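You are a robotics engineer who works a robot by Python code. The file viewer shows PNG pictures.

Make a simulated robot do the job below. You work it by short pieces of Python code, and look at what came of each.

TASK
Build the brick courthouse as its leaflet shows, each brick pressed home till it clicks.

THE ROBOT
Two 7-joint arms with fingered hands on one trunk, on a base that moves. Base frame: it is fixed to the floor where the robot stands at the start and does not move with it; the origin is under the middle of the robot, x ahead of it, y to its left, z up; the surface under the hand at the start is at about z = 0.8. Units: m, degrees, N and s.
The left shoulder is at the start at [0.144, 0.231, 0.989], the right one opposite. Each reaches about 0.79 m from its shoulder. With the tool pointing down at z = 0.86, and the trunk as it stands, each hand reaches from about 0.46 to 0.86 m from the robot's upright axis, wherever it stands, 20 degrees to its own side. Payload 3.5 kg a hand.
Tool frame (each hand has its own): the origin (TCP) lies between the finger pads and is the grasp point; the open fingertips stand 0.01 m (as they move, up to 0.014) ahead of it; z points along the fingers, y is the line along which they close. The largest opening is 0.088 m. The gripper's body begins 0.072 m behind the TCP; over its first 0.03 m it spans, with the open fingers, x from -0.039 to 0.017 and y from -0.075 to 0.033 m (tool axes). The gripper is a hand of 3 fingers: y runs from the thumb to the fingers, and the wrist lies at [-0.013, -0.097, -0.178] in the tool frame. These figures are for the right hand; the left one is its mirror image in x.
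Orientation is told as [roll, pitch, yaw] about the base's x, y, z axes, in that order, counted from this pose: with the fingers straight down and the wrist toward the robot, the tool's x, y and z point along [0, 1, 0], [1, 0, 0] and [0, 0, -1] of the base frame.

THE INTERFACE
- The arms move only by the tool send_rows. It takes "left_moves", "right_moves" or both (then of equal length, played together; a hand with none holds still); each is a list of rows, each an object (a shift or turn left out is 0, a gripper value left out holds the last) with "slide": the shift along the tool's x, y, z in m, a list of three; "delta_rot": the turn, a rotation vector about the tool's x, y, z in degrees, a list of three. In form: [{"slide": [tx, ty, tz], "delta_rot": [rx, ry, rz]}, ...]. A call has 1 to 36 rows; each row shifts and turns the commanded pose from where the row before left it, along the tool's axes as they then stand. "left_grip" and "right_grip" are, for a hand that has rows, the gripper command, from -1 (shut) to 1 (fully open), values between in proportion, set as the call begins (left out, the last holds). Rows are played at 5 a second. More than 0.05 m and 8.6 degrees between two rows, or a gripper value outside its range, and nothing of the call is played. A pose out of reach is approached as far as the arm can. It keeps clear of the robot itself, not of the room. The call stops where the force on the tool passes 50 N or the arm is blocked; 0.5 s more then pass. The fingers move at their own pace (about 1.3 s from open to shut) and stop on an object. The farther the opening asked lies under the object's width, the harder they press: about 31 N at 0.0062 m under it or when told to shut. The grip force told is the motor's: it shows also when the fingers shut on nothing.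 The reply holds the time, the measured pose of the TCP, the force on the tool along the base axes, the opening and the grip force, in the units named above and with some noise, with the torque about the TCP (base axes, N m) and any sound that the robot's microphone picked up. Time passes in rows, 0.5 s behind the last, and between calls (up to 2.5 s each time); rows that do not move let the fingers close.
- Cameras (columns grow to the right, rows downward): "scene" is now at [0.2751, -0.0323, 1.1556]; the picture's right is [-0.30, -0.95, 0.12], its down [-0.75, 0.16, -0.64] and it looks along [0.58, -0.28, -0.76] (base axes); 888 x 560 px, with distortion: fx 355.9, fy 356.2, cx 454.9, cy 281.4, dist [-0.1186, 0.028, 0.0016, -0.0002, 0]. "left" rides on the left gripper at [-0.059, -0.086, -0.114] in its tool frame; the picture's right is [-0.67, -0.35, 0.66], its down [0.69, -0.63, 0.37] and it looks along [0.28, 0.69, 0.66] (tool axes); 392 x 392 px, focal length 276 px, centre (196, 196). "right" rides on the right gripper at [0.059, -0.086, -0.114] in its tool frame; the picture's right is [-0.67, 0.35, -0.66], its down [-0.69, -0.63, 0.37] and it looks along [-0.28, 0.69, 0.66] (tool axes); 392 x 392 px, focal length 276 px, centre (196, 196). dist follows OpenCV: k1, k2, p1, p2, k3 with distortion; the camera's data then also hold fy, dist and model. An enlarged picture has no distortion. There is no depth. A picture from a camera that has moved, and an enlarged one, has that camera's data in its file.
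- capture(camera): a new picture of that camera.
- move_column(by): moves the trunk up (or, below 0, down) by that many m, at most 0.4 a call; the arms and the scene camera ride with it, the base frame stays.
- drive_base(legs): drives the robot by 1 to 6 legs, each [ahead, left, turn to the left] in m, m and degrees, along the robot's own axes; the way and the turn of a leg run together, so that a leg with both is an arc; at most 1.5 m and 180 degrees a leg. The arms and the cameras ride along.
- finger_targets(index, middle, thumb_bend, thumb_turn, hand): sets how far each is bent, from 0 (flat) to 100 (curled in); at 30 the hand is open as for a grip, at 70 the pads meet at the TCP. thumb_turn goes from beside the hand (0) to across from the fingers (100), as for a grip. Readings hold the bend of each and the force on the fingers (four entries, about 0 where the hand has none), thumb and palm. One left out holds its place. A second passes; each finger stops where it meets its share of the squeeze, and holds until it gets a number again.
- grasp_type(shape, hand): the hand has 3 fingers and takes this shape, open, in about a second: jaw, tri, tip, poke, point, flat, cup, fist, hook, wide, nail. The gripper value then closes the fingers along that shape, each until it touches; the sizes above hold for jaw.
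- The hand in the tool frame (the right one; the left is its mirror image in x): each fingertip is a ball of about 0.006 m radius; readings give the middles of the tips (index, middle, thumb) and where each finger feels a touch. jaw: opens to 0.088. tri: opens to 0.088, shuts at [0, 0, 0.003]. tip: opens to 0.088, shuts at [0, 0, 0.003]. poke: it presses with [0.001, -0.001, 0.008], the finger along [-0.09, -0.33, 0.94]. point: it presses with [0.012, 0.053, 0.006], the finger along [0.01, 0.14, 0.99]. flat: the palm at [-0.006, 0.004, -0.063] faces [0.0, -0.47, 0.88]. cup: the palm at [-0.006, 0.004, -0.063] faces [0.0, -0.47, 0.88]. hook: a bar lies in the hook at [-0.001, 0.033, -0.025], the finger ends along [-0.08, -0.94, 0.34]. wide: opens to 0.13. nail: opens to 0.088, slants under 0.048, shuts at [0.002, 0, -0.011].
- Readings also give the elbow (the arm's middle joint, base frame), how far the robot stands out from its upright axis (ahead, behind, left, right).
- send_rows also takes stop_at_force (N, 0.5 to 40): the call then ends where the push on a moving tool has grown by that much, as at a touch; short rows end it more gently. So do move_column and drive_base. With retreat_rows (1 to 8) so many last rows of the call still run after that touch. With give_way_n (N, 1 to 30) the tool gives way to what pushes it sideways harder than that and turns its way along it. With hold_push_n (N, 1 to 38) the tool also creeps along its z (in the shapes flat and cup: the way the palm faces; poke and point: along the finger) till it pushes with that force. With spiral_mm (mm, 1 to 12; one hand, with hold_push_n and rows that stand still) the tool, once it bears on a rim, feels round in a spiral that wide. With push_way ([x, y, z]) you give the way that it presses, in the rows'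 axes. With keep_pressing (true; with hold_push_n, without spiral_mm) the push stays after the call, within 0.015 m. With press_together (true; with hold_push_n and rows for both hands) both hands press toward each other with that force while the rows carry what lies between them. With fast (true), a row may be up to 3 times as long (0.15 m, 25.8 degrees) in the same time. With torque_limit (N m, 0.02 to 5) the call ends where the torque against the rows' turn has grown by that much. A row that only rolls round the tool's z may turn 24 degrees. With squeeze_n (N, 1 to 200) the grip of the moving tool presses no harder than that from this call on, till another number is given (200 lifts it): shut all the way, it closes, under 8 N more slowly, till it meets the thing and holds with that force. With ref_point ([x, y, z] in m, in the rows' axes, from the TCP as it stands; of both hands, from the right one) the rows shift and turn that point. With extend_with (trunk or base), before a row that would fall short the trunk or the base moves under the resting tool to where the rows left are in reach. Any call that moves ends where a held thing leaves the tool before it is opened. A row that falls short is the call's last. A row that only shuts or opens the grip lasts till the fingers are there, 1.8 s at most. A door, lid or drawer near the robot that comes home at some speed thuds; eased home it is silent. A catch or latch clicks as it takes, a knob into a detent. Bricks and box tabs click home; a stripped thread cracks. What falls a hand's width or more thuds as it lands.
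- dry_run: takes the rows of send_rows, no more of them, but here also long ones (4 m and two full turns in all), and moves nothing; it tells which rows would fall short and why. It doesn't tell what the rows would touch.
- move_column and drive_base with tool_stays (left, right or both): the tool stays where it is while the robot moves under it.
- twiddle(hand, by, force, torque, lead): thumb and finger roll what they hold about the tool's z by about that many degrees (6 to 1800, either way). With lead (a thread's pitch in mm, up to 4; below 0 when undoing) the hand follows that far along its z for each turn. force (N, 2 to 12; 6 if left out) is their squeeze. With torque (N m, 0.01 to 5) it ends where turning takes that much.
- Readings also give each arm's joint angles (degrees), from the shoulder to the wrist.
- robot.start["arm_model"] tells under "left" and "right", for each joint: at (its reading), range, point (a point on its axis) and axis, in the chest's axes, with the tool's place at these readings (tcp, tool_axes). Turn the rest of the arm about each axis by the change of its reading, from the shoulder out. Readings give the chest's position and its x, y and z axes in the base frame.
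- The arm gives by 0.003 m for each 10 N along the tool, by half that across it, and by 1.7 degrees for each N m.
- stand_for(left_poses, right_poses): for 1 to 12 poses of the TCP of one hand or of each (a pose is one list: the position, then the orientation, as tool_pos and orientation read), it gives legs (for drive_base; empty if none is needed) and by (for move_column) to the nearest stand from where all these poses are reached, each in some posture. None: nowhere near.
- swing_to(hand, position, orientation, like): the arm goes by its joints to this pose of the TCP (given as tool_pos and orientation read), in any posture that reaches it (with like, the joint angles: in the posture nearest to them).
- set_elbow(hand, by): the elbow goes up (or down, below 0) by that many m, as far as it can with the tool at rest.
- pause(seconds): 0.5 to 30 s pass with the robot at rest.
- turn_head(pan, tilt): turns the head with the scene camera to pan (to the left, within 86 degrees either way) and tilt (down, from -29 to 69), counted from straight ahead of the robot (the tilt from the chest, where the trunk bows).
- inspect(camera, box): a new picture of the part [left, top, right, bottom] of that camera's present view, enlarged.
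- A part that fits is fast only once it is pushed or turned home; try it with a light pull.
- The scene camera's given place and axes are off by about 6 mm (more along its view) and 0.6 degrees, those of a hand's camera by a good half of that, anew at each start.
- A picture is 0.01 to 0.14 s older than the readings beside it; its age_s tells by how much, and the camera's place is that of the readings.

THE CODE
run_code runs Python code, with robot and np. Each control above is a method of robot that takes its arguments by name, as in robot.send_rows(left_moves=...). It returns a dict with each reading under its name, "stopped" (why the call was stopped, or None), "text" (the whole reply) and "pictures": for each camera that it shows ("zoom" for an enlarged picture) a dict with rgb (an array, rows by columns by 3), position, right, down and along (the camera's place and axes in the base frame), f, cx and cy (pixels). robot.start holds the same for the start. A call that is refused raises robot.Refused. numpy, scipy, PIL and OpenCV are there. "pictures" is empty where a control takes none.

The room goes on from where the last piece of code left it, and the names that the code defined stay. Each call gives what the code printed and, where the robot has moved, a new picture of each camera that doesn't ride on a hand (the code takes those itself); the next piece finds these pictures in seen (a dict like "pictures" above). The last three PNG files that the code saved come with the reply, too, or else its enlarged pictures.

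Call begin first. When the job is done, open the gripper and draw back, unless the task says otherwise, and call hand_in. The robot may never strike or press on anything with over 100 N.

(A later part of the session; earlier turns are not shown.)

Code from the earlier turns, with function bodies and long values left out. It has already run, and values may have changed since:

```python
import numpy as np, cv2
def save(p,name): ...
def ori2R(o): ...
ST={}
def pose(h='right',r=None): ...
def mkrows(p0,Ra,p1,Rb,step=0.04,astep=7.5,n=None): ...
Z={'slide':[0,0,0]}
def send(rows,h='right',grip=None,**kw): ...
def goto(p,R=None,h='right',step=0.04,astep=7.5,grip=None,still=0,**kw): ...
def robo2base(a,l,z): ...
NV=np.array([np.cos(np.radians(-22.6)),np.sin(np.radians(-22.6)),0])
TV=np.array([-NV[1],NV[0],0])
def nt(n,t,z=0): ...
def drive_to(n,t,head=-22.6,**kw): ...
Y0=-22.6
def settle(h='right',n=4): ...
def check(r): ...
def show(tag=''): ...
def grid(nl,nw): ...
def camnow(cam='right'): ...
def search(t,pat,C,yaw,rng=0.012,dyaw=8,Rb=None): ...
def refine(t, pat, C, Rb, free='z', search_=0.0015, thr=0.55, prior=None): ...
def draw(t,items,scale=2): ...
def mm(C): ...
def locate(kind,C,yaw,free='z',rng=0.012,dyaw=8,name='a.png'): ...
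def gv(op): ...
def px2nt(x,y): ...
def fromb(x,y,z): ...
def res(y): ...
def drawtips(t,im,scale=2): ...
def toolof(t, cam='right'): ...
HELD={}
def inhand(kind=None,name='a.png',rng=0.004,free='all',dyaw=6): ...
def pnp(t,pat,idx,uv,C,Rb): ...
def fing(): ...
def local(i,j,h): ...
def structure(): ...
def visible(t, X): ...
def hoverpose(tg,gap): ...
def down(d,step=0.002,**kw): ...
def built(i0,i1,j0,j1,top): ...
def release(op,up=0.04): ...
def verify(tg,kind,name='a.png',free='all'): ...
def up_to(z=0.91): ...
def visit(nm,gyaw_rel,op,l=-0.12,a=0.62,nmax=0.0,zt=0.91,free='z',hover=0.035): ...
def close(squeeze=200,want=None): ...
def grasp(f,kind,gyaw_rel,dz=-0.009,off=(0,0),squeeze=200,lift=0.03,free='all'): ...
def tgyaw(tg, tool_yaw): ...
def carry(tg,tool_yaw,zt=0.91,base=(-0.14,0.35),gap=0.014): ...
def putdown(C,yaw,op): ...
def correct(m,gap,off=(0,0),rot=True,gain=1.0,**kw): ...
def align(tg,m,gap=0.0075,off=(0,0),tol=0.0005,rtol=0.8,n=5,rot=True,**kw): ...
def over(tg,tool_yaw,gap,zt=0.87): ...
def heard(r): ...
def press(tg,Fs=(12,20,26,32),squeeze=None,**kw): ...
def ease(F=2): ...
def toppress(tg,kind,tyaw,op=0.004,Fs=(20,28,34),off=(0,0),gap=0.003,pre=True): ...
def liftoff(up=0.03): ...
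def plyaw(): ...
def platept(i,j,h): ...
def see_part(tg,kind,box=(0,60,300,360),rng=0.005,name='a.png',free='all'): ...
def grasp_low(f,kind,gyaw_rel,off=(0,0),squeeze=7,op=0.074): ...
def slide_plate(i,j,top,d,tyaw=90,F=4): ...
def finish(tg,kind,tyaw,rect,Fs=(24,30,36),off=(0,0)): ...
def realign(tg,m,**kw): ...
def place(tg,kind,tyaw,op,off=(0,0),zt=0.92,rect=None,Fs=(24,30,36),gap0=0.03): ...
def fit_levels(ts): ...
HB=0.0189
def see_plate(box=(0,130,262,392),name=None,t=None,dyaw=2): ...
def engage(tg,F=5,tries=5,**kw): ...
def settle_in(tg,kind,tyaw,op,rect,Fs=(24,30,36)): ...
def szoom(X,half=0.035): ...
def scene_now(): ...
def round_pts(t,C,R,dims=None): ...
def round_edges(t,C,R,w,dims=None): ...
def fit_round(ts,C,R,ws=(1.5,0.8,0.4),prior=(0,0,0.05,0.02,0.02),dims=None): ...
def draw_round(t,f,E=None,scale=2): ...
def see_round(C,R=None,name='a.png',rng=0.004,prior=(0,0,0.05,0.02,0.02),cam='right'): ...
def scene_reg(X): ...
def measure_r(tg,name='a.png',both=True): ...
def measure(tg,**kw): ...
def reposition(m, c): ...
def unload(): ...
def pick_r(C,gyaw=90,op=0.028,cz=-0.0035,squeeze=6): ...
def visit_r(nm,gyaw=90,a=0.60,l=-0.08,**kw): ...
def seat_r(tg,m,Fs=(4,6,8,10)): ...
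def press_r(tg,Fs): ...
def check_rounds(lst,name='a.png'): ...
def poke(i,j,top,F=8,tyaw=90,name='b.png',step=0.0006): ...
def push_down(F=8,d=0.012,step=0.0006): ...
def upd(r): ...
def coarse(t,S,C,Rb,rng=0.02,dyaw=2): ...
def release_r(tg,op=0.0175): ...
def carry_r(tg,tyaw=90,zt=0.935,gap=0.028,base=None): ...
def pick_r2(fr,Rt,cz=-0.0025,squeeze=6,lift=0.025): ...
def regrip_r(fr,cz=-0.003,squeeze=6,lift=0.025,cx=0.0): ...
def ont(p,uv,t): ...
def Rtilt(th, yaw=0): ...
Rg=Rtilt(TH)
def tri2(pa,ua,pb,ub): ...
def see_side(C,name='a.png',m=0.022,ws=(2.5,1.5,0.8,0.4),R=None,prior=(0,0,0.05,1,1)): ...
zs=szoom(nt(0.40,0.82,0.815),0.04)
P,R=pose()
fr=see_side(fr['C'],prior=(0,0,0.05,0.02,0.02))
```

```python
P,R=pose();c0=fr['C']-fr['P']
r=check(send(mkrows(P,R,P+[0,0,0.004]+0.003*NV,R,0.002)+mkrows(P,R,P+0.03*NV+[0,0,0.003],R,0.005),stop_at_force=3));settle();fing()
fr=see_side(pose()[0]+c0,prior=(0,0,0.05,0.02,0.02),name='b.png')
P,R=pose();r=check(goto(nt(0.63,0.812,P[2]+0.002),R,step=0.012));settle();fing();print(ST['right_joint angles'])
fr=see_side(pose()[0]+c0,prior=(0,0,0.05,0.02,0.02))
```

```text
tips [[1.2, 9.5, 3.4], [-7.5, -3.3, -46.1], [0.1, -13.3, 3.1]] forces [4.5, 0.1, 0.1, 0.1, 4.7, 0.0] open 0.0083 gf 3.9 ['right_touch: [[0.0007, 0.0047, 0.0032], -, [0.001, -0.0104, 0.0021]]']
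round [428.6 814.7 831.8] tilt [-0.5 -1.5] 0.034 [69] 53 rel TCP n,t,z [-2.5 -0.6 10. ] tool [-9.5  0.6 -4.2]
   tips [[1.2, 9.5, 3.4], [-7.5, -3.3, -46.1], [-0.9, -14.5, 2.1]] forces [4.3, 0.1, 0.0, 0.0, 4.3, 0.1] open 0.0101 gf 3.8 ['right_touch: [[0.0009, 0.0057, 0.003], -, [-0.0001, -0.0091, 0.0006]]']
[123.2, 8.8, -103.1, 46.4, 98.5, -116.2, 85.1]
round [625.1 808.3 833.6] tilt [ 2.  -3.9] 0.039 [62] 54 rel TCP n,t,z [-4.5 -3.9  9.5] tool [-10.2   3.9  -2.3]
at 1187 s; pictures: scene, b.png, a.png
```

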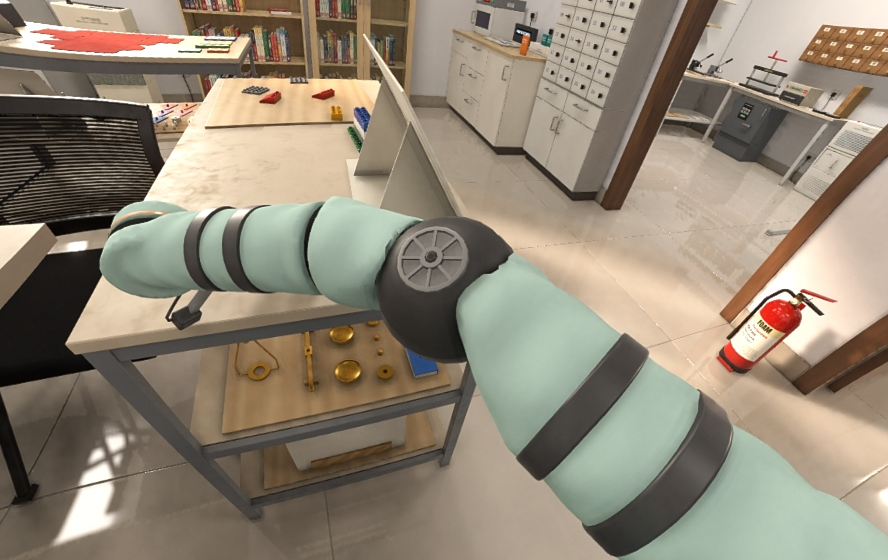

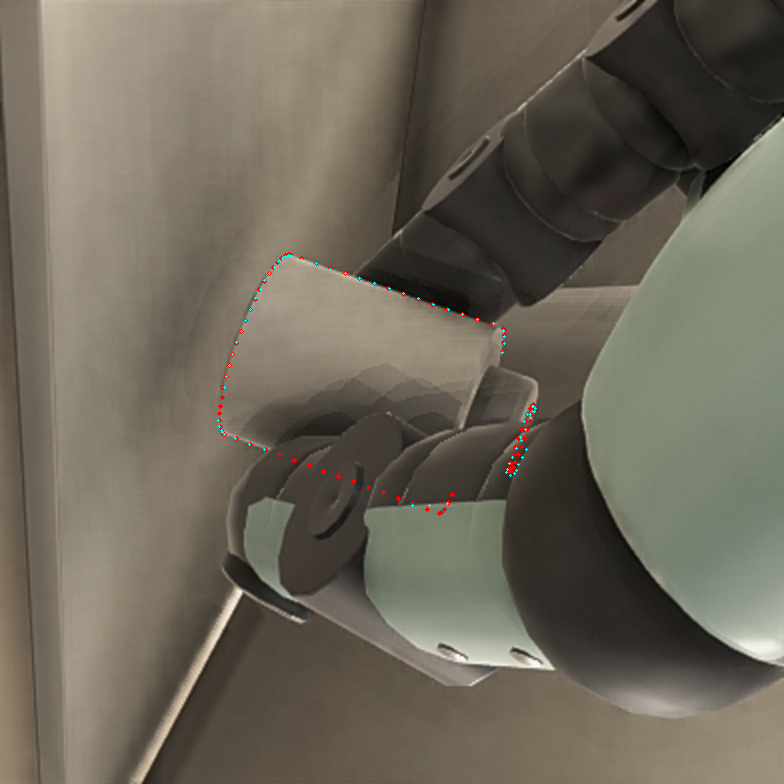

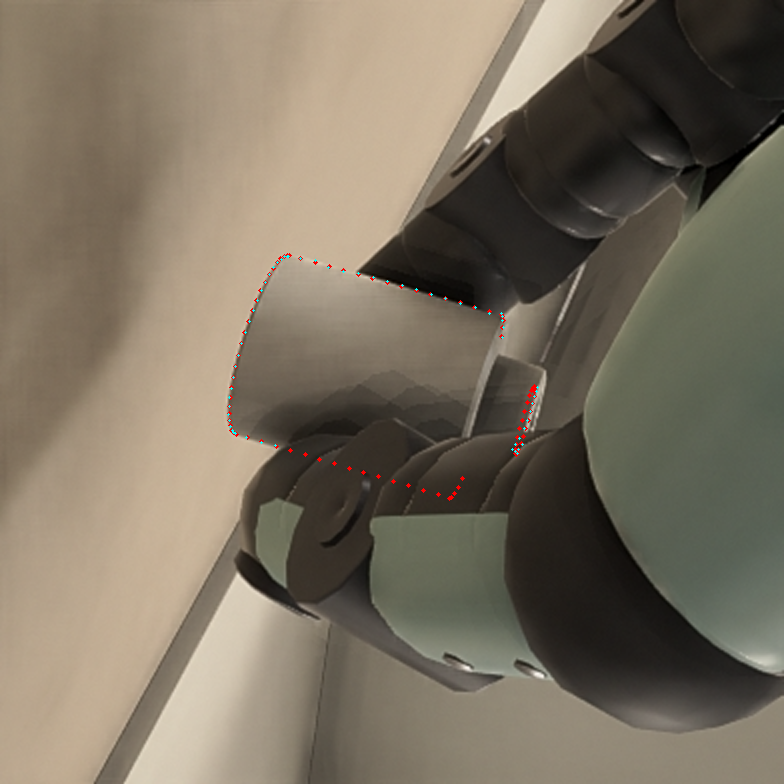

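```python
r=down(0.016,0.001,stop_at_force=1.5);print(r['stopped'],r['right_ft_force'],mm(pose()[0]));settle();print(ST['right_ft_force']);fing()
fr=see_side(pose()[0]+c0,prior=(0,0,0.05,0.02,0.02))
```

```text
stopped in row 15 (right hand): the force on the tool changed by as much as was asked; the commanded pose now lies on the row's line, as far along as the tool got [0.3, 0.0, 0.2] [629.7 809.4 812.5]
[0.0, -0.4, -0.7]
   tips [[1.2, 9.5, 3.4], [-7.5, -3.3, -46.1], [1.2, -14.2, 3.4]] forces [4.4, 0.0, 0.0, 0.1, 4.6, 0.1] open 0.0083 gf 3.8 ['right_touch: [[-0.0002, 0.0056, 0.0037], -, [0.0009, -0.0095, 0.0014]]']
round [626.1 809.1 821.9] tilt [-3.2 -3.2] 0.034 [60] 47 rel TCP n,t,z [-4.5 -3.   9. ] tool [-9.9  3.  -2. ]
at 1191 s; pictures: scene, a.png
```

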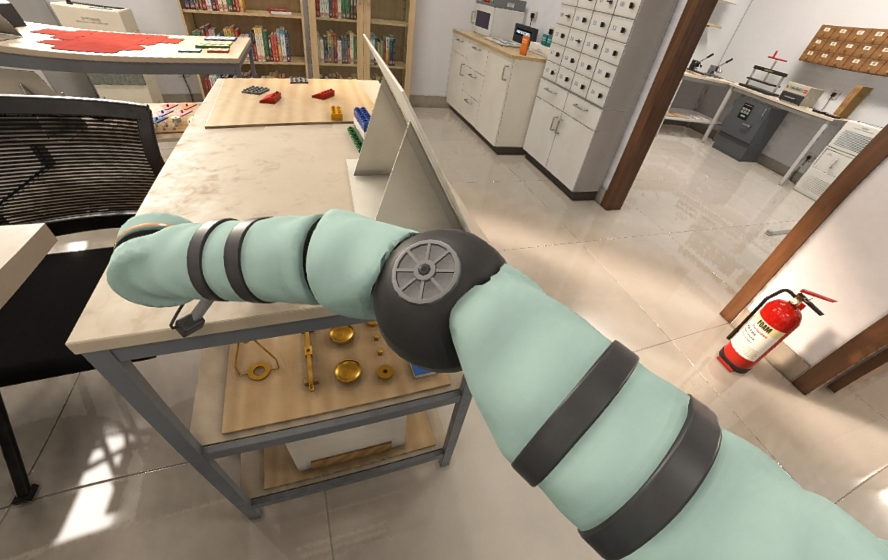

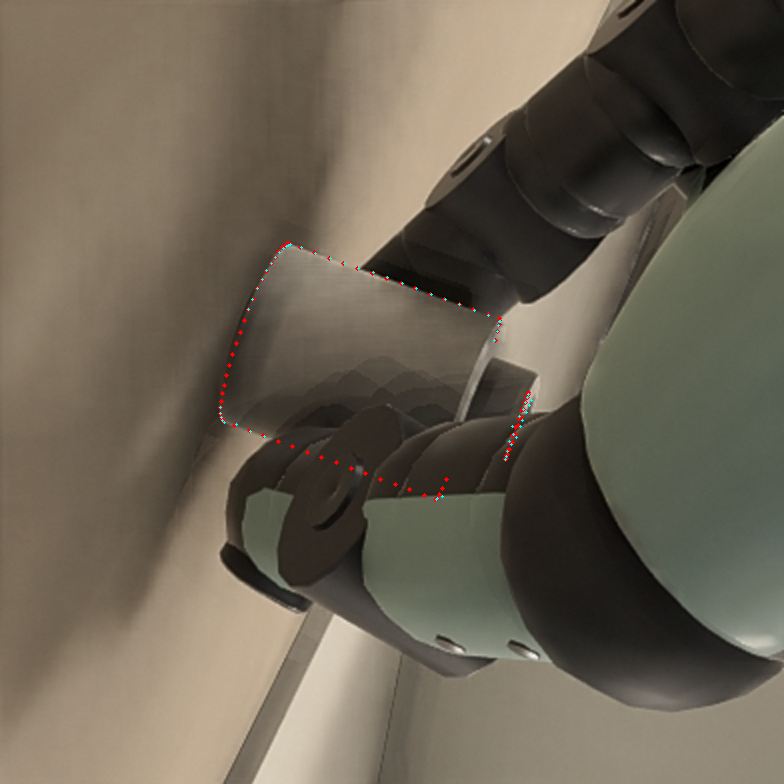

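```python
r=send([Z]*4,grip=-1,squeeze_n=1);r=send([Z]*3,grip=gv(0.018));r=send([Z]*3,grip=gv(0.03));settle();fing()
fr=see_side(fr['C'],name='b.png')
P,R=pose();check(goto(P-R[:,2]*0.03+[0,0,0.015],R,step=0.006));settle()
fr=see_side(fr['C']);C8=fr['C'].copy()
```

```text
tips [[0.1, 21.4, 3.6], [-6.9, -3.5, -39.5], [0.2, -20.8, 3.4]] forces [0.1, 0.1, 0.0, 0.1, 0.0, 0.0] open 0.0266 gf 0.2 []
round [628.  811.1 822.5] tilt [ 0. -0.] 0.069 [79] 61 rel TCP n,t,z [-2.6 -1.1  9.8] tool [-9.3  1.1 -3.9]
round [628.  809.6 821.1] tilt [-1.6 -1.4] 0.037 [88] 82 rel TCP n,t,z [-26.5  -1.6 -24.9] tool [ 3.5  1.6 36.2]
at 1199 s; pictures: scene, b.png, a.png
```

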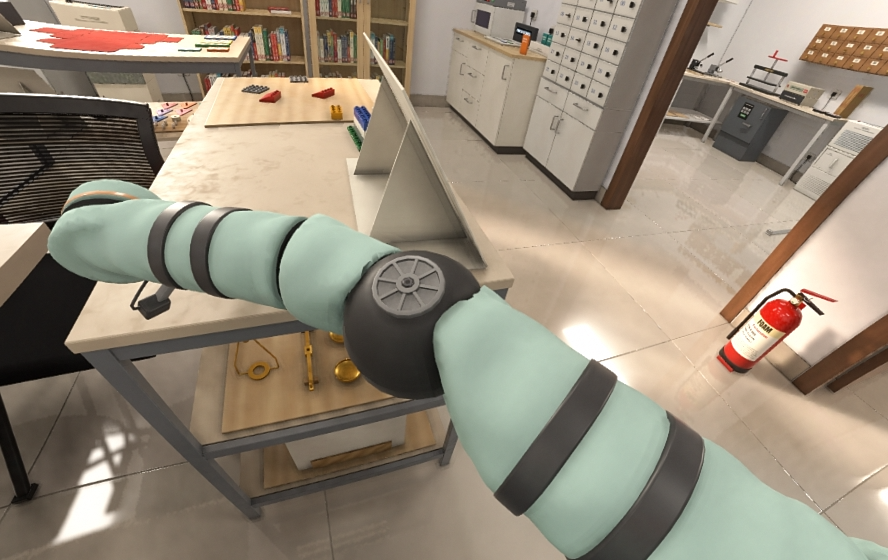

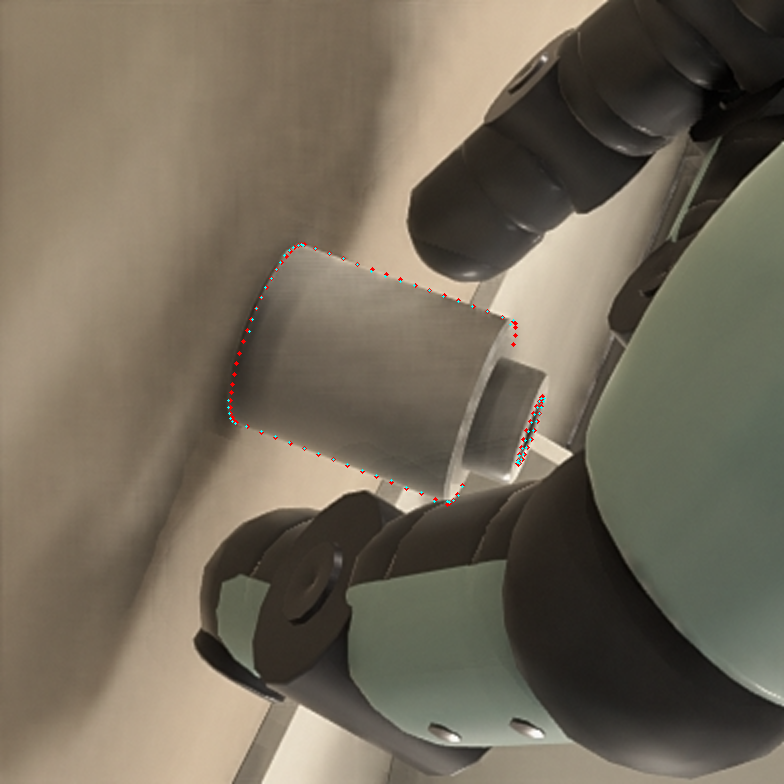

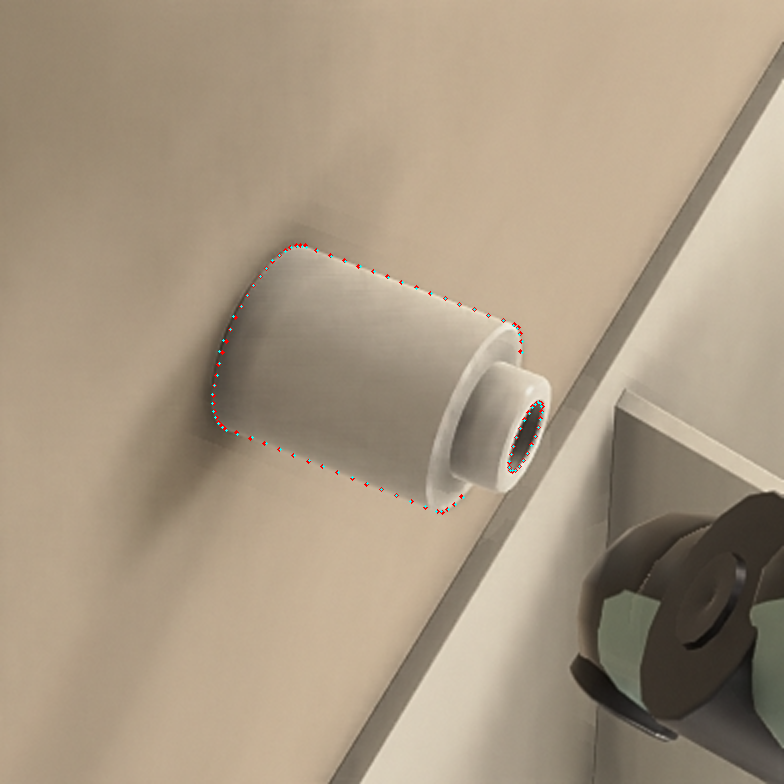

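```python
check(goto(nt(0.645,0.812,0.875),Rg));check(goto(nt(0.632,0.818,0.872),Rtilt(0)));print(ST['right_joint angles'],mm(np.array(ST['right_elbow'])))
upd(robot.grasp_type(shape='tri',hand='right'));r=send([Z]*4,grip=gv(0.028),squeeze_n=200)
check(goto(C8+[0,0,0.028]+0.006*TV,Rtilt(0),step=0.01));settle()
fr=see_round(C8,rng=0.006)
Rt=Rtilt(0);c=np.array([0,0.0035,0])
check(send(mkrows(fr['P'],fr['Rt'],fr['C']-Rt@c+[0,0,0.012],Rt,0.006)));settle();fr=see_round(fr['C'])
```

```text
[111.2, 39.1, -67.3, 80.1, 89.8, -99.3, 96.4] [ 369.  1057.1 1009.5]
round [630.9 810.4 820.8] tilt [-0.2 -0.1] err 0.007 [88] 85 in tool [ 1.7  5.8 30.6]
round [631.2 810.  820.4] tilt [-0.2  0.1] err 0.004 [87] 76 in tool [-0.   3.4 10.8]
at 1209 s; pictures: scene, a.png
```

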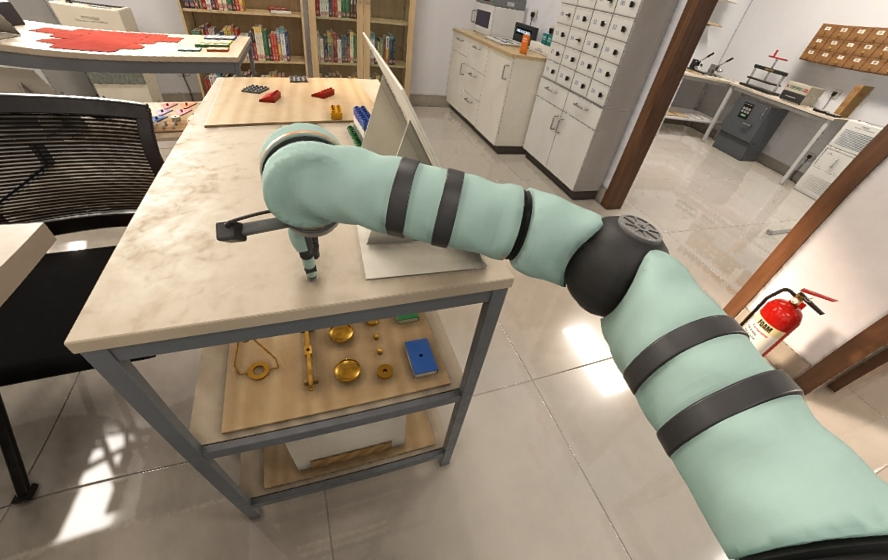

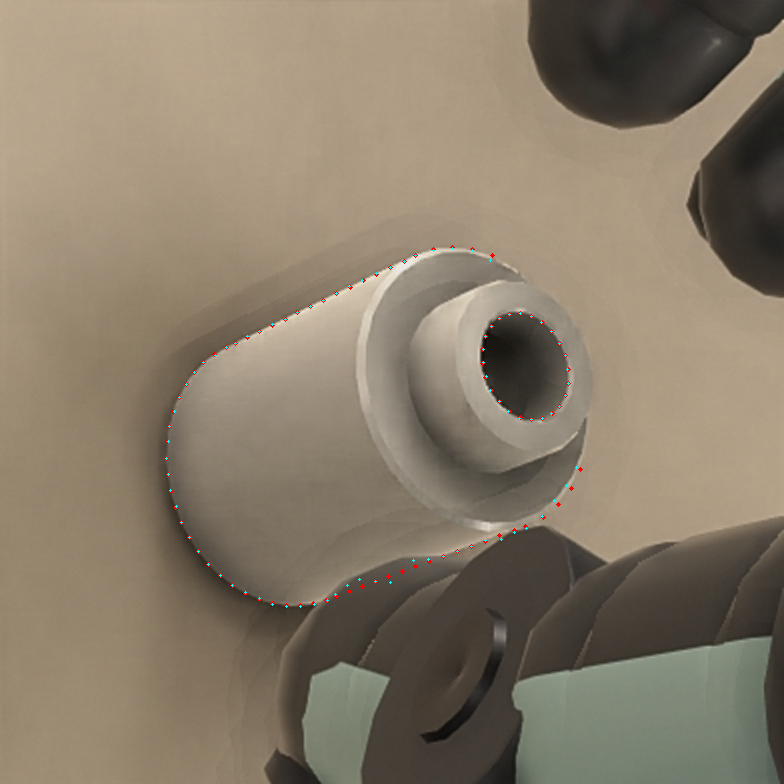

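```python
fr=regrip_r(fr,cz=-0.0033);print(HELD['c']*1000)
```

```text
round [630.  809.8 820.8] tilt [-0.3 -0. ] err 0.041 [87] 82 in tool [-0.8  3.1 -3.6]
round [630.1 810.1 821. ] tilt [-0.1 -0.1] err 0.005 [88] 86 in tool [ 0.3  3.7 -3.2]
   tips [[8.3, 9.6, 2.5], [-7.3, 8.1, 2.7], [0.0, -12.0, 3.0]] forces [2.5, 1.7, 0.0, 0.1, 3.6, 0.1] open 0.0084 gf 4.3 ['right_touch: [[0.0053, 0.0067, 0.003], [-0.0043, 0.0054, 0.0032], [0.0011, -0.0082, 0.0024]]']
round [630.  810.9 820.7] tilt [-0.2 -0.1] err 0.007 [76] 68 in tool [ 0.2  2.9 -2.8]
   tips [[8.5, 9.7, 3.8], [-7.3, 8.1, 2.7], [0.0, -12.0, 3.0]] forces [2.3, 1.6, 0.1, 0.0, 3.5, 0.1] open 0.0084 gf 4.0 ['right_touch: [[0.0063, 0.0065, 0.0028], [-0.0034, 0.0048, 0.0026], [0.0009, -0.0081, 0.0034]]']
round [630.2 809.8 845.9] tilt [-0.8 -0.7] err 0.011 [75] 70 in tool [-0.1  3.4 -2. ]
[-0.0884  3.414  -1.9748]
at 1217 s; pictures: scene, a.png
```

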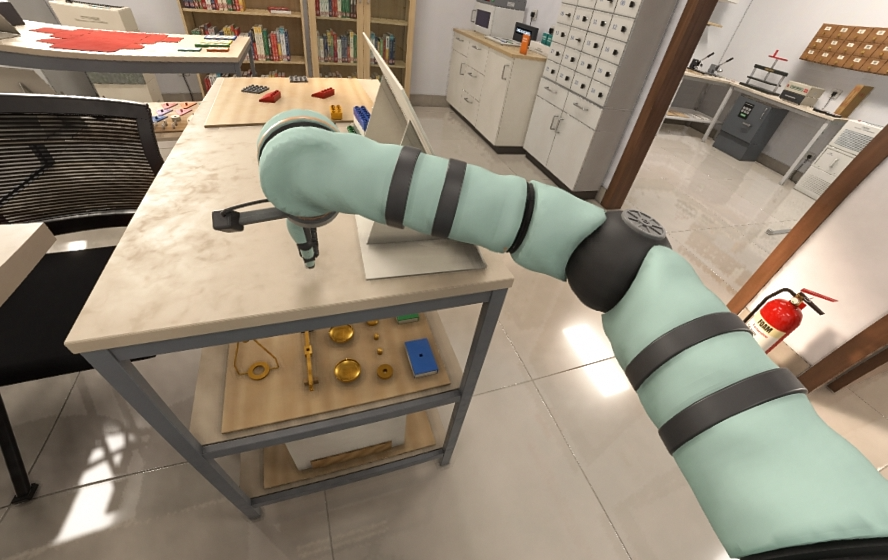

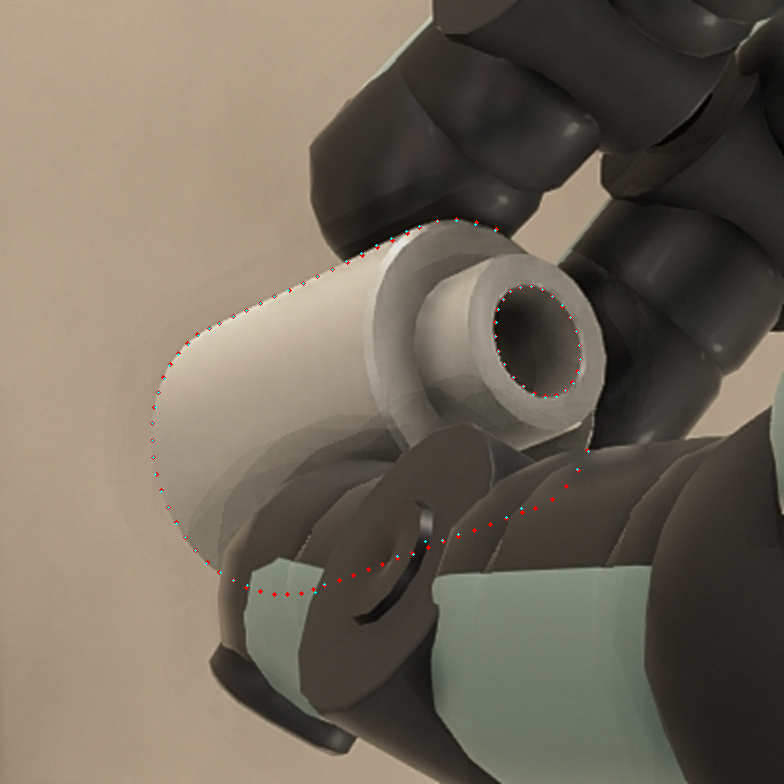

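```python
P,R=pose();check(goto(P-[0,0,0.02],step=0.005));r=down(0.008,0.001,stop_at_force=1.2);print(r['stopped'] is not None,mm(pose()[0]))
r=send([Z]*4,grip=-1,squeeze_n=1);r=send([Z]*4,grip=gv(0.027));settle();fr=see_round(nt(0.630,0.810,0.821))
fr=regrip_r(fr,cz=-0.0058,squeeze=7);print(HELD['c']*1000)
```

```text
True [629.2 813.2 815.4]
round [628.9 812.  821.6] tilt [0.1 0.1] err 0.006 [88] 86 in tool [ 1.   2.7 -3.5]
round [630.4 812.6 820.2] tilt [0.1 0.2] err 0.025 [88] 83 in tool [-0.4  3.4 -6.3]
   tips [[7.8, 8.6, 2.9], [-8.0, 10.7, 3.2], [0.5, -12.2, 1.9]] forces [3.5, 2.3, 0.0, 0.1, 6.2, 0.0] open 0.0089 gf 6.5 ['right_touch: [[0.0048, 0.0051, 0.0046], [-0.0057, 0.006, 0.003], [-0.0003, -0.0073, 0.0026]]']
round [630.1 813.1 820.6] tilt [ 1.2 -0.8] err 0.039 [72] 59 in tool [-0.8  2.9 -6.6]
   tips [[7.8, 8.6, 2.9], [-8.0, 10.7, 3.2], [0.5, -12.2, 1.9]] forces [3.3, 2.5, 0.1, 0.0, 6.1, 0.0] open 0.0089 gf 7.4 ['right_touch: [[0.0047, 0.0056, 0.0039], [-0.0052, 0.0062, 0.003], [0.0, -0.0072, 0.0023]]']
round [630.9 812.5 845.6] tilt [ 1.9 -1. ] err 0.041 [73] 59 in tool [-0.7  2.9 -6.6]
[-0.6555  2.8823 -6.6042]
at 1230 s; pictures: scene, a.png
```

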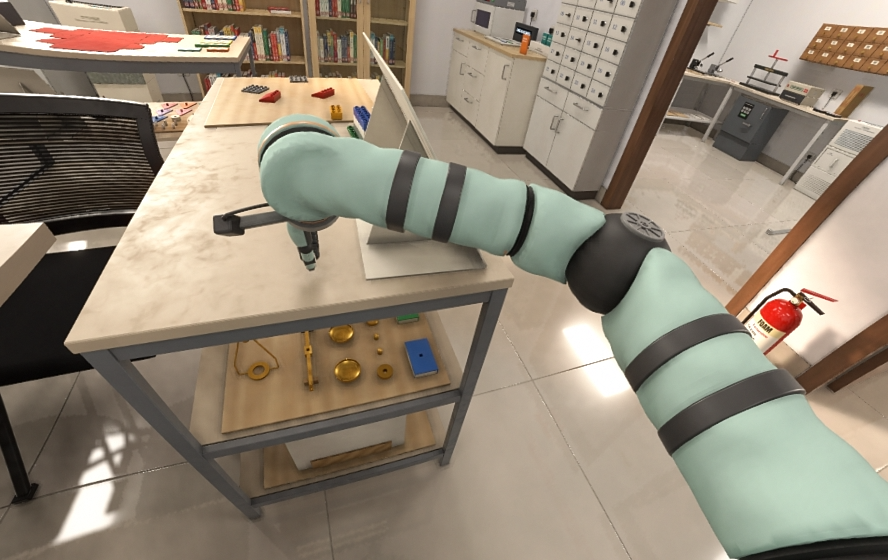

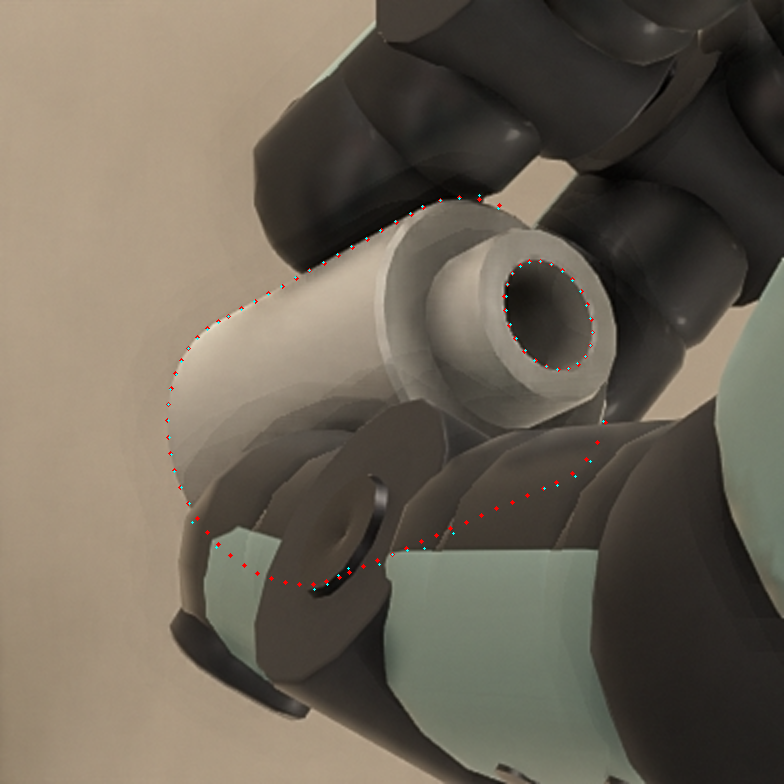

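```python
P,R=pose();check(goto(nt(0.63,0.83,0.90),step=0.02));check(goto(nt(0.60,0.95,0.93),step=0.025))
hd=ST['robot x, y, heading'][2]
check(goto(robo2base(0.54,-0.16,0.95),ori2R([0,0,hd+25]),step=0.025));print(ST['right_joint angles'],mm(pose()[0]));fing()
r=drive_to(0.64,1.68,head=hd);assert not r['stopped']
r=drive_to(0.2,1.68,head=hd);assert not r['stopped'];fing()
r=upd(robot.drive_base(legs=[[0,0,float(-22.6-ST['robot x, y, heading'][2])]]));print(r['stopped'],r['robot x, y, heading']);fing()
upd(robot.turn_head(pan=-60,tilt=25))
```

```text
[102.3, 78.0, -48.1, 119.3, 114.1, -95.7, 72.6] [495.  961.2 948.7]
   tips [[7.0, 8.8, 3.6], [-6.6, 10.1, 2.8], [-0.2, -12.8, 2.8]] forces [5.3, 4.4, 0.0, 0.0, 6.9, 0.0] open 0.0067 gf 6.8 ['right_touch: [[0.0039, 0.0057, 0.0041], [-0.0045, 0.0064, 0.0029], [-0.0011, -0.008, 0.004]]']
base n,t [0.6387 1.6809] -111.8 None
base n,t [0.2098 1.6777] -112.1 None
   tips [[6.4, 9.1, 3.3], [-7.8, 9.8, 3.0], [-0.7, -11.6, 2.2]] forces [3.9, 3.1, 0.1, 0.0, 6.3, 0.0] open 0.0093 gf 7.3 ['right_touch: [[0.0045, 0.0051, 0.0033], [-0.0047, 0.0073, 0.0034], [-0.0001, -0.0067, 0.0018]]']
None [0.8363, 1.4719, -21.9]
   tips [[6.4, 9.1, 3.3], [-7.8, 8.9, 3.1], [-0.7, -11.6, 2.2]] forces [3.8, 3.4, 0.0, 0.0, 6.2, 0.0] open 0.0098 gf 7.0 ['right_touch: [[0.0049, 0.0052, 0.0032], [-0.006, 0.0075, 0.0038], [0.0002, -0.0077, 0.0019]]']
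at 1245 s; pictures: scene
```

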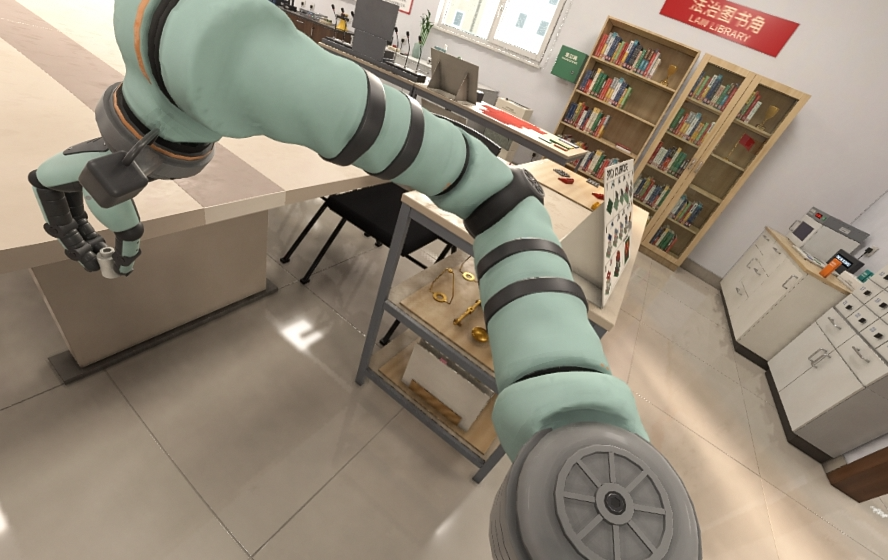

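```python
r=drive_to(-0.40,1.6);assert not r['stopped']
r=drive_to(-0.42,0.28);assert not r['stopped'];fing()
upd(robot.turn_head(pan=-10,tilt=25))
P,R=pose();fr=see_round(P+R@HELD['c'],R@HELD['R']);HELD.update(kind='r',c=fr['Rt'].T@(fr['C']-fr['P']),R=fr['Rt'].T@fr['R'])
```

```text
base n,t [-0.3821  1.6009] -22.2 None
base n,t [-0.4271  0.2684] -22.7 None
   tips [[6.4, 9.1, 3.3], [-7.8, 8.9, 3.1], [-0.7, -11.6, 2.2]] forces [3.8, 3.5, 0.1, 0.0, 6.2, 0.0] open 0.0098 gf 7.2 ['right_touch: [[0.0052, 0.0061, 0.0026], [-0.0062, 0.0066, 0.0023], [-0.0007, -0.0071, 0.0019]]']
round [119.3 105.9 956.9] tilt [1.3 0.4] err 0.006 [72] 62 in tool [-2.1  3.2 -6.5]
at 1257 s; pictures: scene, a.png
```

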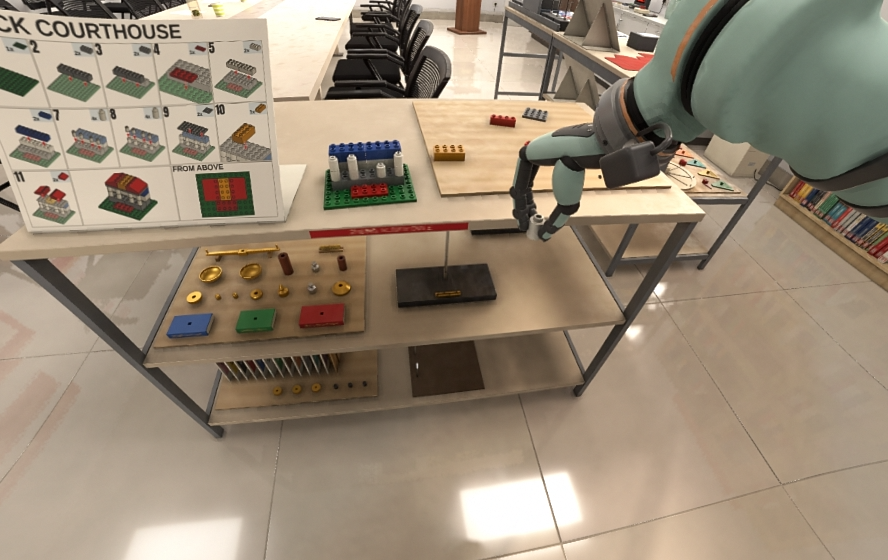

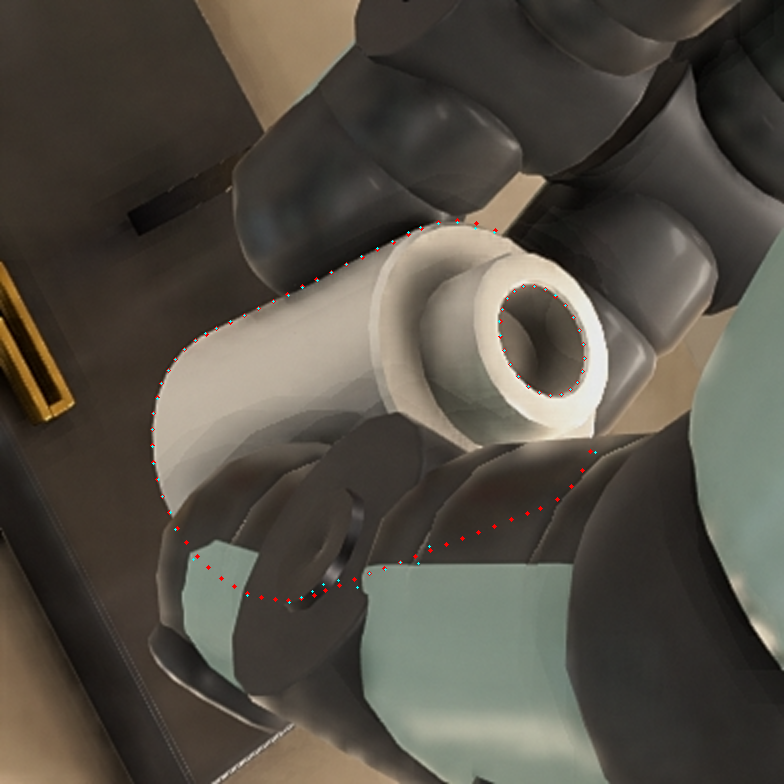

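```python
r=drive_to(-0.14,0.14);assert not r['stopped']
Rt=ori2R([0,0,Y0+70]);G=nt(0.462,0.055,0.829)
check(goto(G-Rt@HELD['c']+[0,0,0.10],Rt,step=0.03));check(goto(G-Rt@HELD['c']+[0,0,0.008],Rt,step=0.012));settle()
P,R=pose();fr=see_round(P+R@HELD['c'],R@HELD['R'],name='b.png')
r=down(0.012,0.001,stop_at_force=1.2);print(r['stopped'] is not None,mm(pose()[0]))
P,R=pose();fr=see_round(P+R@HELD['c'],R@HELD['R'])
```

```text
base n,t [-0.1397  0.1409] -22.8 None
round [464.   54.9 835.4] tilt [0.6 1.2] err 0.047 [77] 57 in tool [-2.9  3.9 -4.9]
True [459.7  52.7 822. ]
round [462.2  53.9 827.5] tilt [0.2 0.1] err 0.034 [75] 57 in tool [-2.3  2.4 -6.5]
at 1267 s; pictures: scene, b.png, a.png
```

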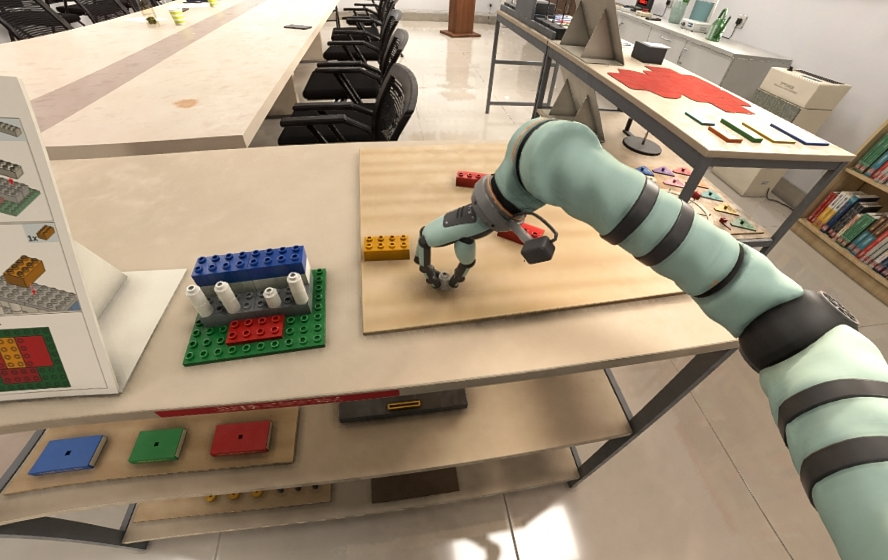

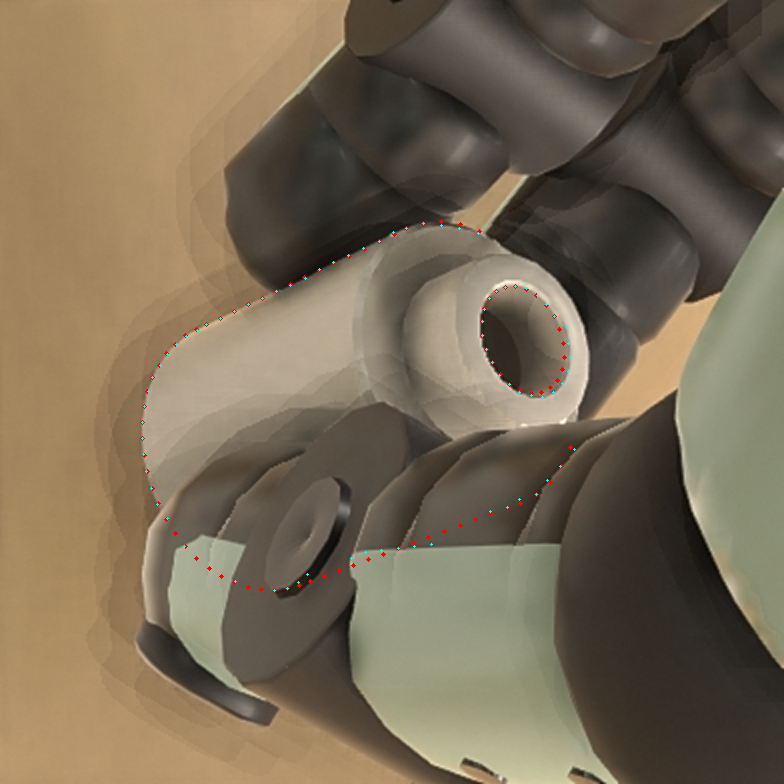

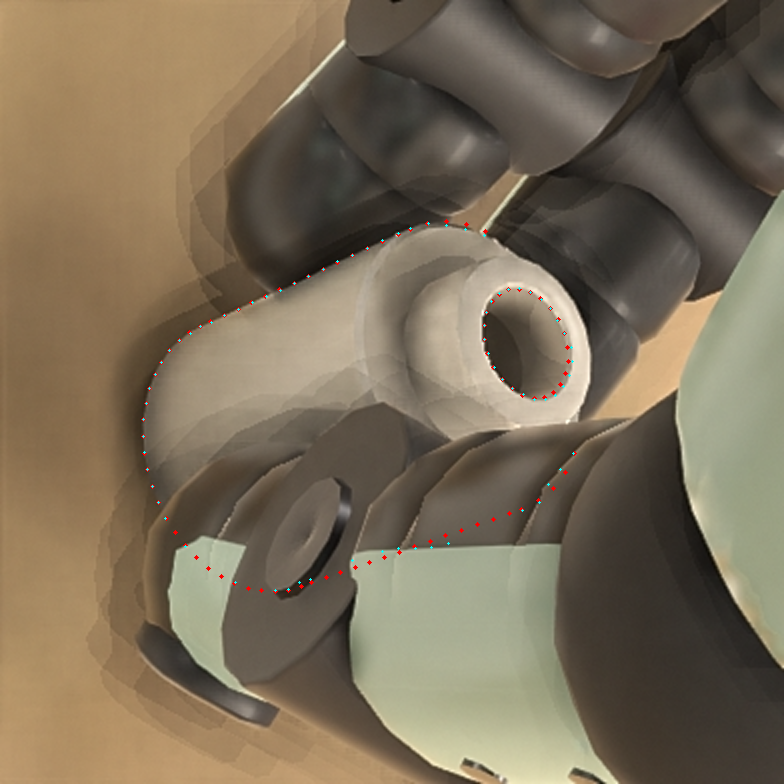

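```python
r=send([Z]*4,grip=-1,squeeze_n=1);r=send([Z]*4,grip=gv(0.027));settle();fr=see_round(fr['C'])
fr=regrip_r(fr,cz=-0.003,squeeze=6);print(HELD['c']*1000)
assert np.linalg.norm(HELD['c']-[0,0.003,-0.003])<0.0022
tg=dict(i=6,j=3,top=3*HB,H=HB)
m=carry_r(tg,tyaw=115,zt=0.935,gap=0.028)
```

```text
round [462.   54.1 827.3] tilt [ 0.2 -0.1] err 0.01 [81] 74 in tool [-2.1  2.5 -6.2]
round [461.2  54.1 829. ] tilt [-0.1 -0.2] err 0.008 [88] 81 in tool [ 0.3  3.2 -4. ]
   tips [[8.5, 9.8, 3.8], [-7.7, 8.5, 3.5], [0.8, -11.7, 3.5]] forces [2.8, 1.6, 0.1, 0.1, 4.7, 0.1] open 0.0074 gf 4.1 ['right_touch: [[0.0064, 0.0073, 0.004], [-0.0039, 0.0053, 0.0042], [0.0007, -0.0088, 0.0026]]']
round [460.6  53.4 829.1] tilt [-0.4  0.2] err 0.025 [80] 65 in tool [ 0.6  2.3 -4.1]
   tips [[8.5, 9.8, 3.8], [-7.7, 8.5, 3.5], [0.2, -12.0, 2.6]] forces [4.2, 2.3, 0.0, 0.1, 6.0, 0.1] open 0.0079 gf 6.1 ['right_touch: [[0.0065, 0.0066, 0.0043], [-0.0039, 0.0053, 0.0035], [0.0006, -0.0069, 0.0015]]']
round [460.7  54.5 855.3] tilt [-0.2  2.3] err 0.032 [81] 63 in tool [ 0.5  3.5 -3.7]
[ 0.5075  3.5183 -3.6668]
base n,t [-0.1451  0.2612] -22.7 None
[103.3, 32.3, -44.5, 64.8, 148.6, -119.2, -20.5]
err n,t,z [ 1.19 -3.41 28.77] rot [-1.2 -2.9  0. ] | hand c [ 0.9  2.5 -4.3] | studs 45/19 fit 0.049/0.055 [70, 71] 102 plate [443.7 286.6 809.6] 4.59 F [0.6, 0.0, 0.2]
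at 1286 s; pictures: scene, a.png
```

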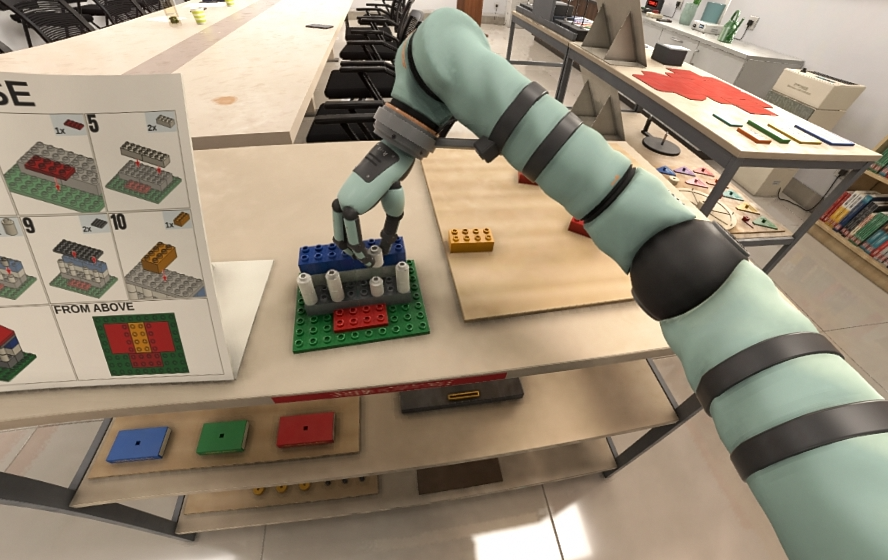

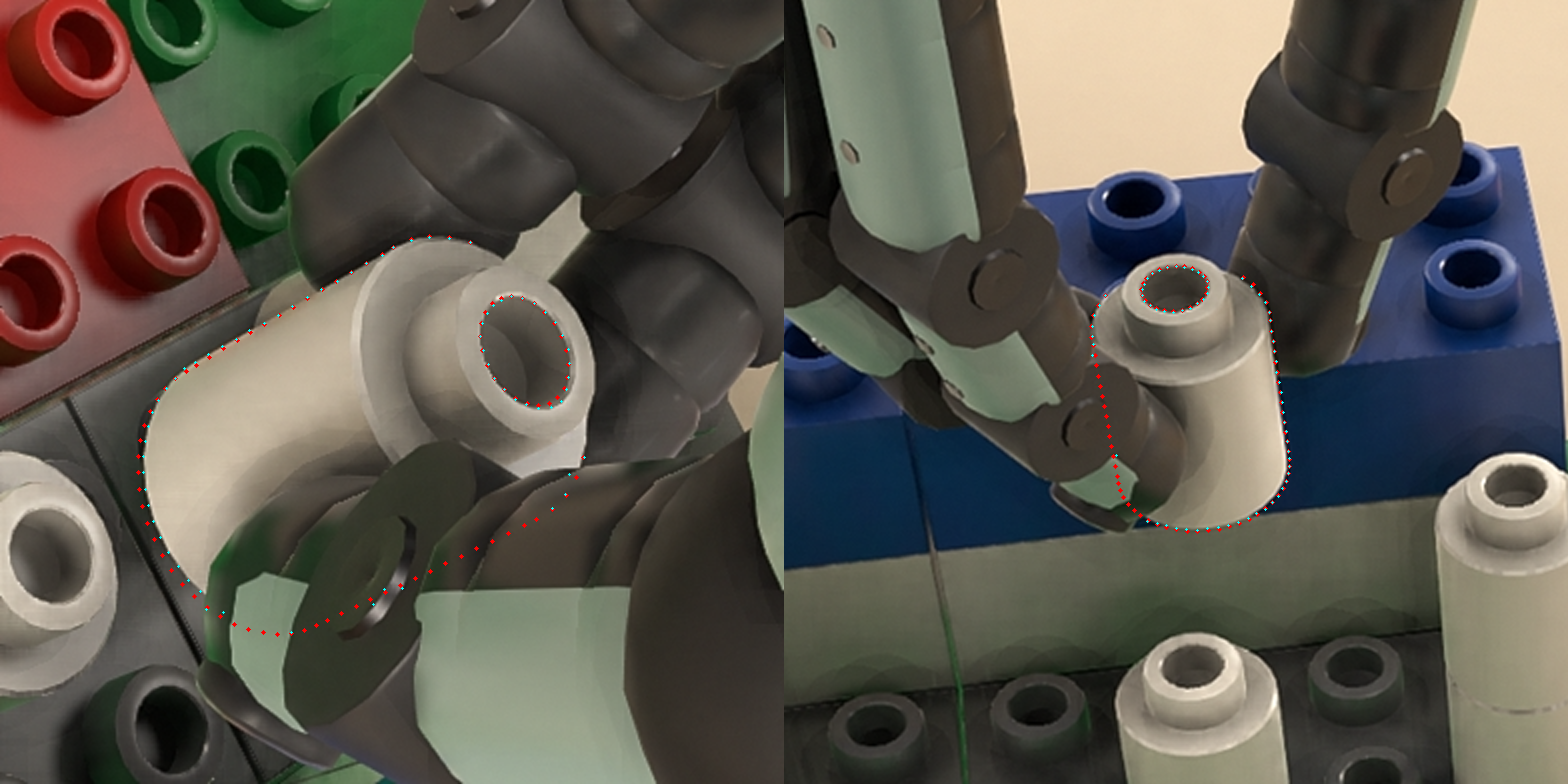

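```python
m=align(tg,m,0.022,rot=False,tol=0.001,n=2)
m=align(tg,m,0.011,rot=False,tol=0.001,n=2);m=measure(tg)
m,ok=seat_r(tg,m,Fs=(4,6,8,10,12));print(ok)
```

```text
err n,t,z [-0.75  0.09 22.68] rot [-0.5 -2.9  0. ] | hand c [ 0.9  2.4 -4.4] | studs 45/23 fit 0.053/0.052 [68, 72] 107 plate [445.1 286.8 807.3] 4.49 F [-0.1, -0.1, 0.5]
err n,t,z [ 0.23 -0.19 11.04] rot [-1.6 -0.6  0. ] | hand c [ 0.1  2.  -5.1] | studs 41/21 fit 0.045/0.051 [72, 74] 116 plate [445.5 286.7 809.4] 4.69 F [0.4, 0.6, -0.2]
err n,t,z [ 0.26 -0.22 11.02] rot [-1.8 -0.7  0. ] | hand c [ 0.1  2.  -5.1] | studs 41/21 fit 0.044/0.053 [72, 73] 115 plate [445.5 286.7 809.4] 4.69 F [0.4, 0.6, -0.2]
err n,t,z [0.08 0.2  9.16] rot [-0.9 -0.3  0. ] | hand c [ 0.3  2.  -4.9] | studs 41/22 fit 0.050/0.044 [73, 74] 114 plate [444.7 286.5 810.4] 4.51 F [0.1, -0.2, 0.5]
err n,t,z [-1.01 -0.34  6.34] rot [-1.  -0.4 -0. ] | hand c [ 0.3  2.  -4.9] | studs 41/23 fit 0.053/0.047 [70, 75] 113 plate [444.6 287.3 808.1] 4.69 F [0.2, 0.4, 0.2]
err n,t,z [ 0.27 -0.69  6.06] rot [-1.8 -0.6  0. ] | hand c [ 0.8  2.4 -5. ] | studs 41/22 fit 0.055/0.057 [71, 74] 111 plate [444.5 286.2 808.5] 4.48 F [-0.1, 0.1, 0.0]
err n,t,z [-0.   -0.24  6.71] rot [-1.3 -0.7 -0. ] | hand c [ 0.7  2.1 -4.9] | studs 41/22 fit 0.046/0.053 [72, 73] 109 plate [444.  286.6 809.7] 4.60 F [0.6, 0.4, 0.2]
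touch True [0.4, -1.0, -0.3] None
err n,t,z [0.08 0.09 3.21] rot [-1.9 -0.1 -0. ] | hand c [ 0.7  2.  -5.1] | studs 41/22 fit 0.048/0.051 [70, 73] 95 plate [444.2 288.  809.7] 4.61 F [0.4, -1.0, -0.3]
press 4 [-0.22, -0.51, 2.56] [4.7, 2.7, 0.0, 0.0, 7.0, 0.1] HEARD None
err n,t,z [0.05 0.03 1.97] rot [-3.8  0.5  0. ] | hand c [ 0.   2.4 -5.6] | studs 39/25 fit 0.050/0.034 [72, 73] 106 plate [443.4 287.1 808.3] 4.61 F [0.1, -0.6, 3.4]
   *** SOUND 1298.0 click
press 6 [-0.02, -1.37, 4.44] [4.9, 2.5, 0.0, 0.1, 7.3, 0.0] HEARD click
err n,t,z [-0.04  0.01  0.31] rot [-1.3  0.2 -0. ] | hand c [ 0.4  1.7 -5.9] | studs 39/24 fit 0.052/0.040 [68, 72] 118 plate [443.9 287.3 808.7] 4.58 F [-0.6, -0.9, 6.1]
True
at 1298 s; pictures: scene, a.png
```

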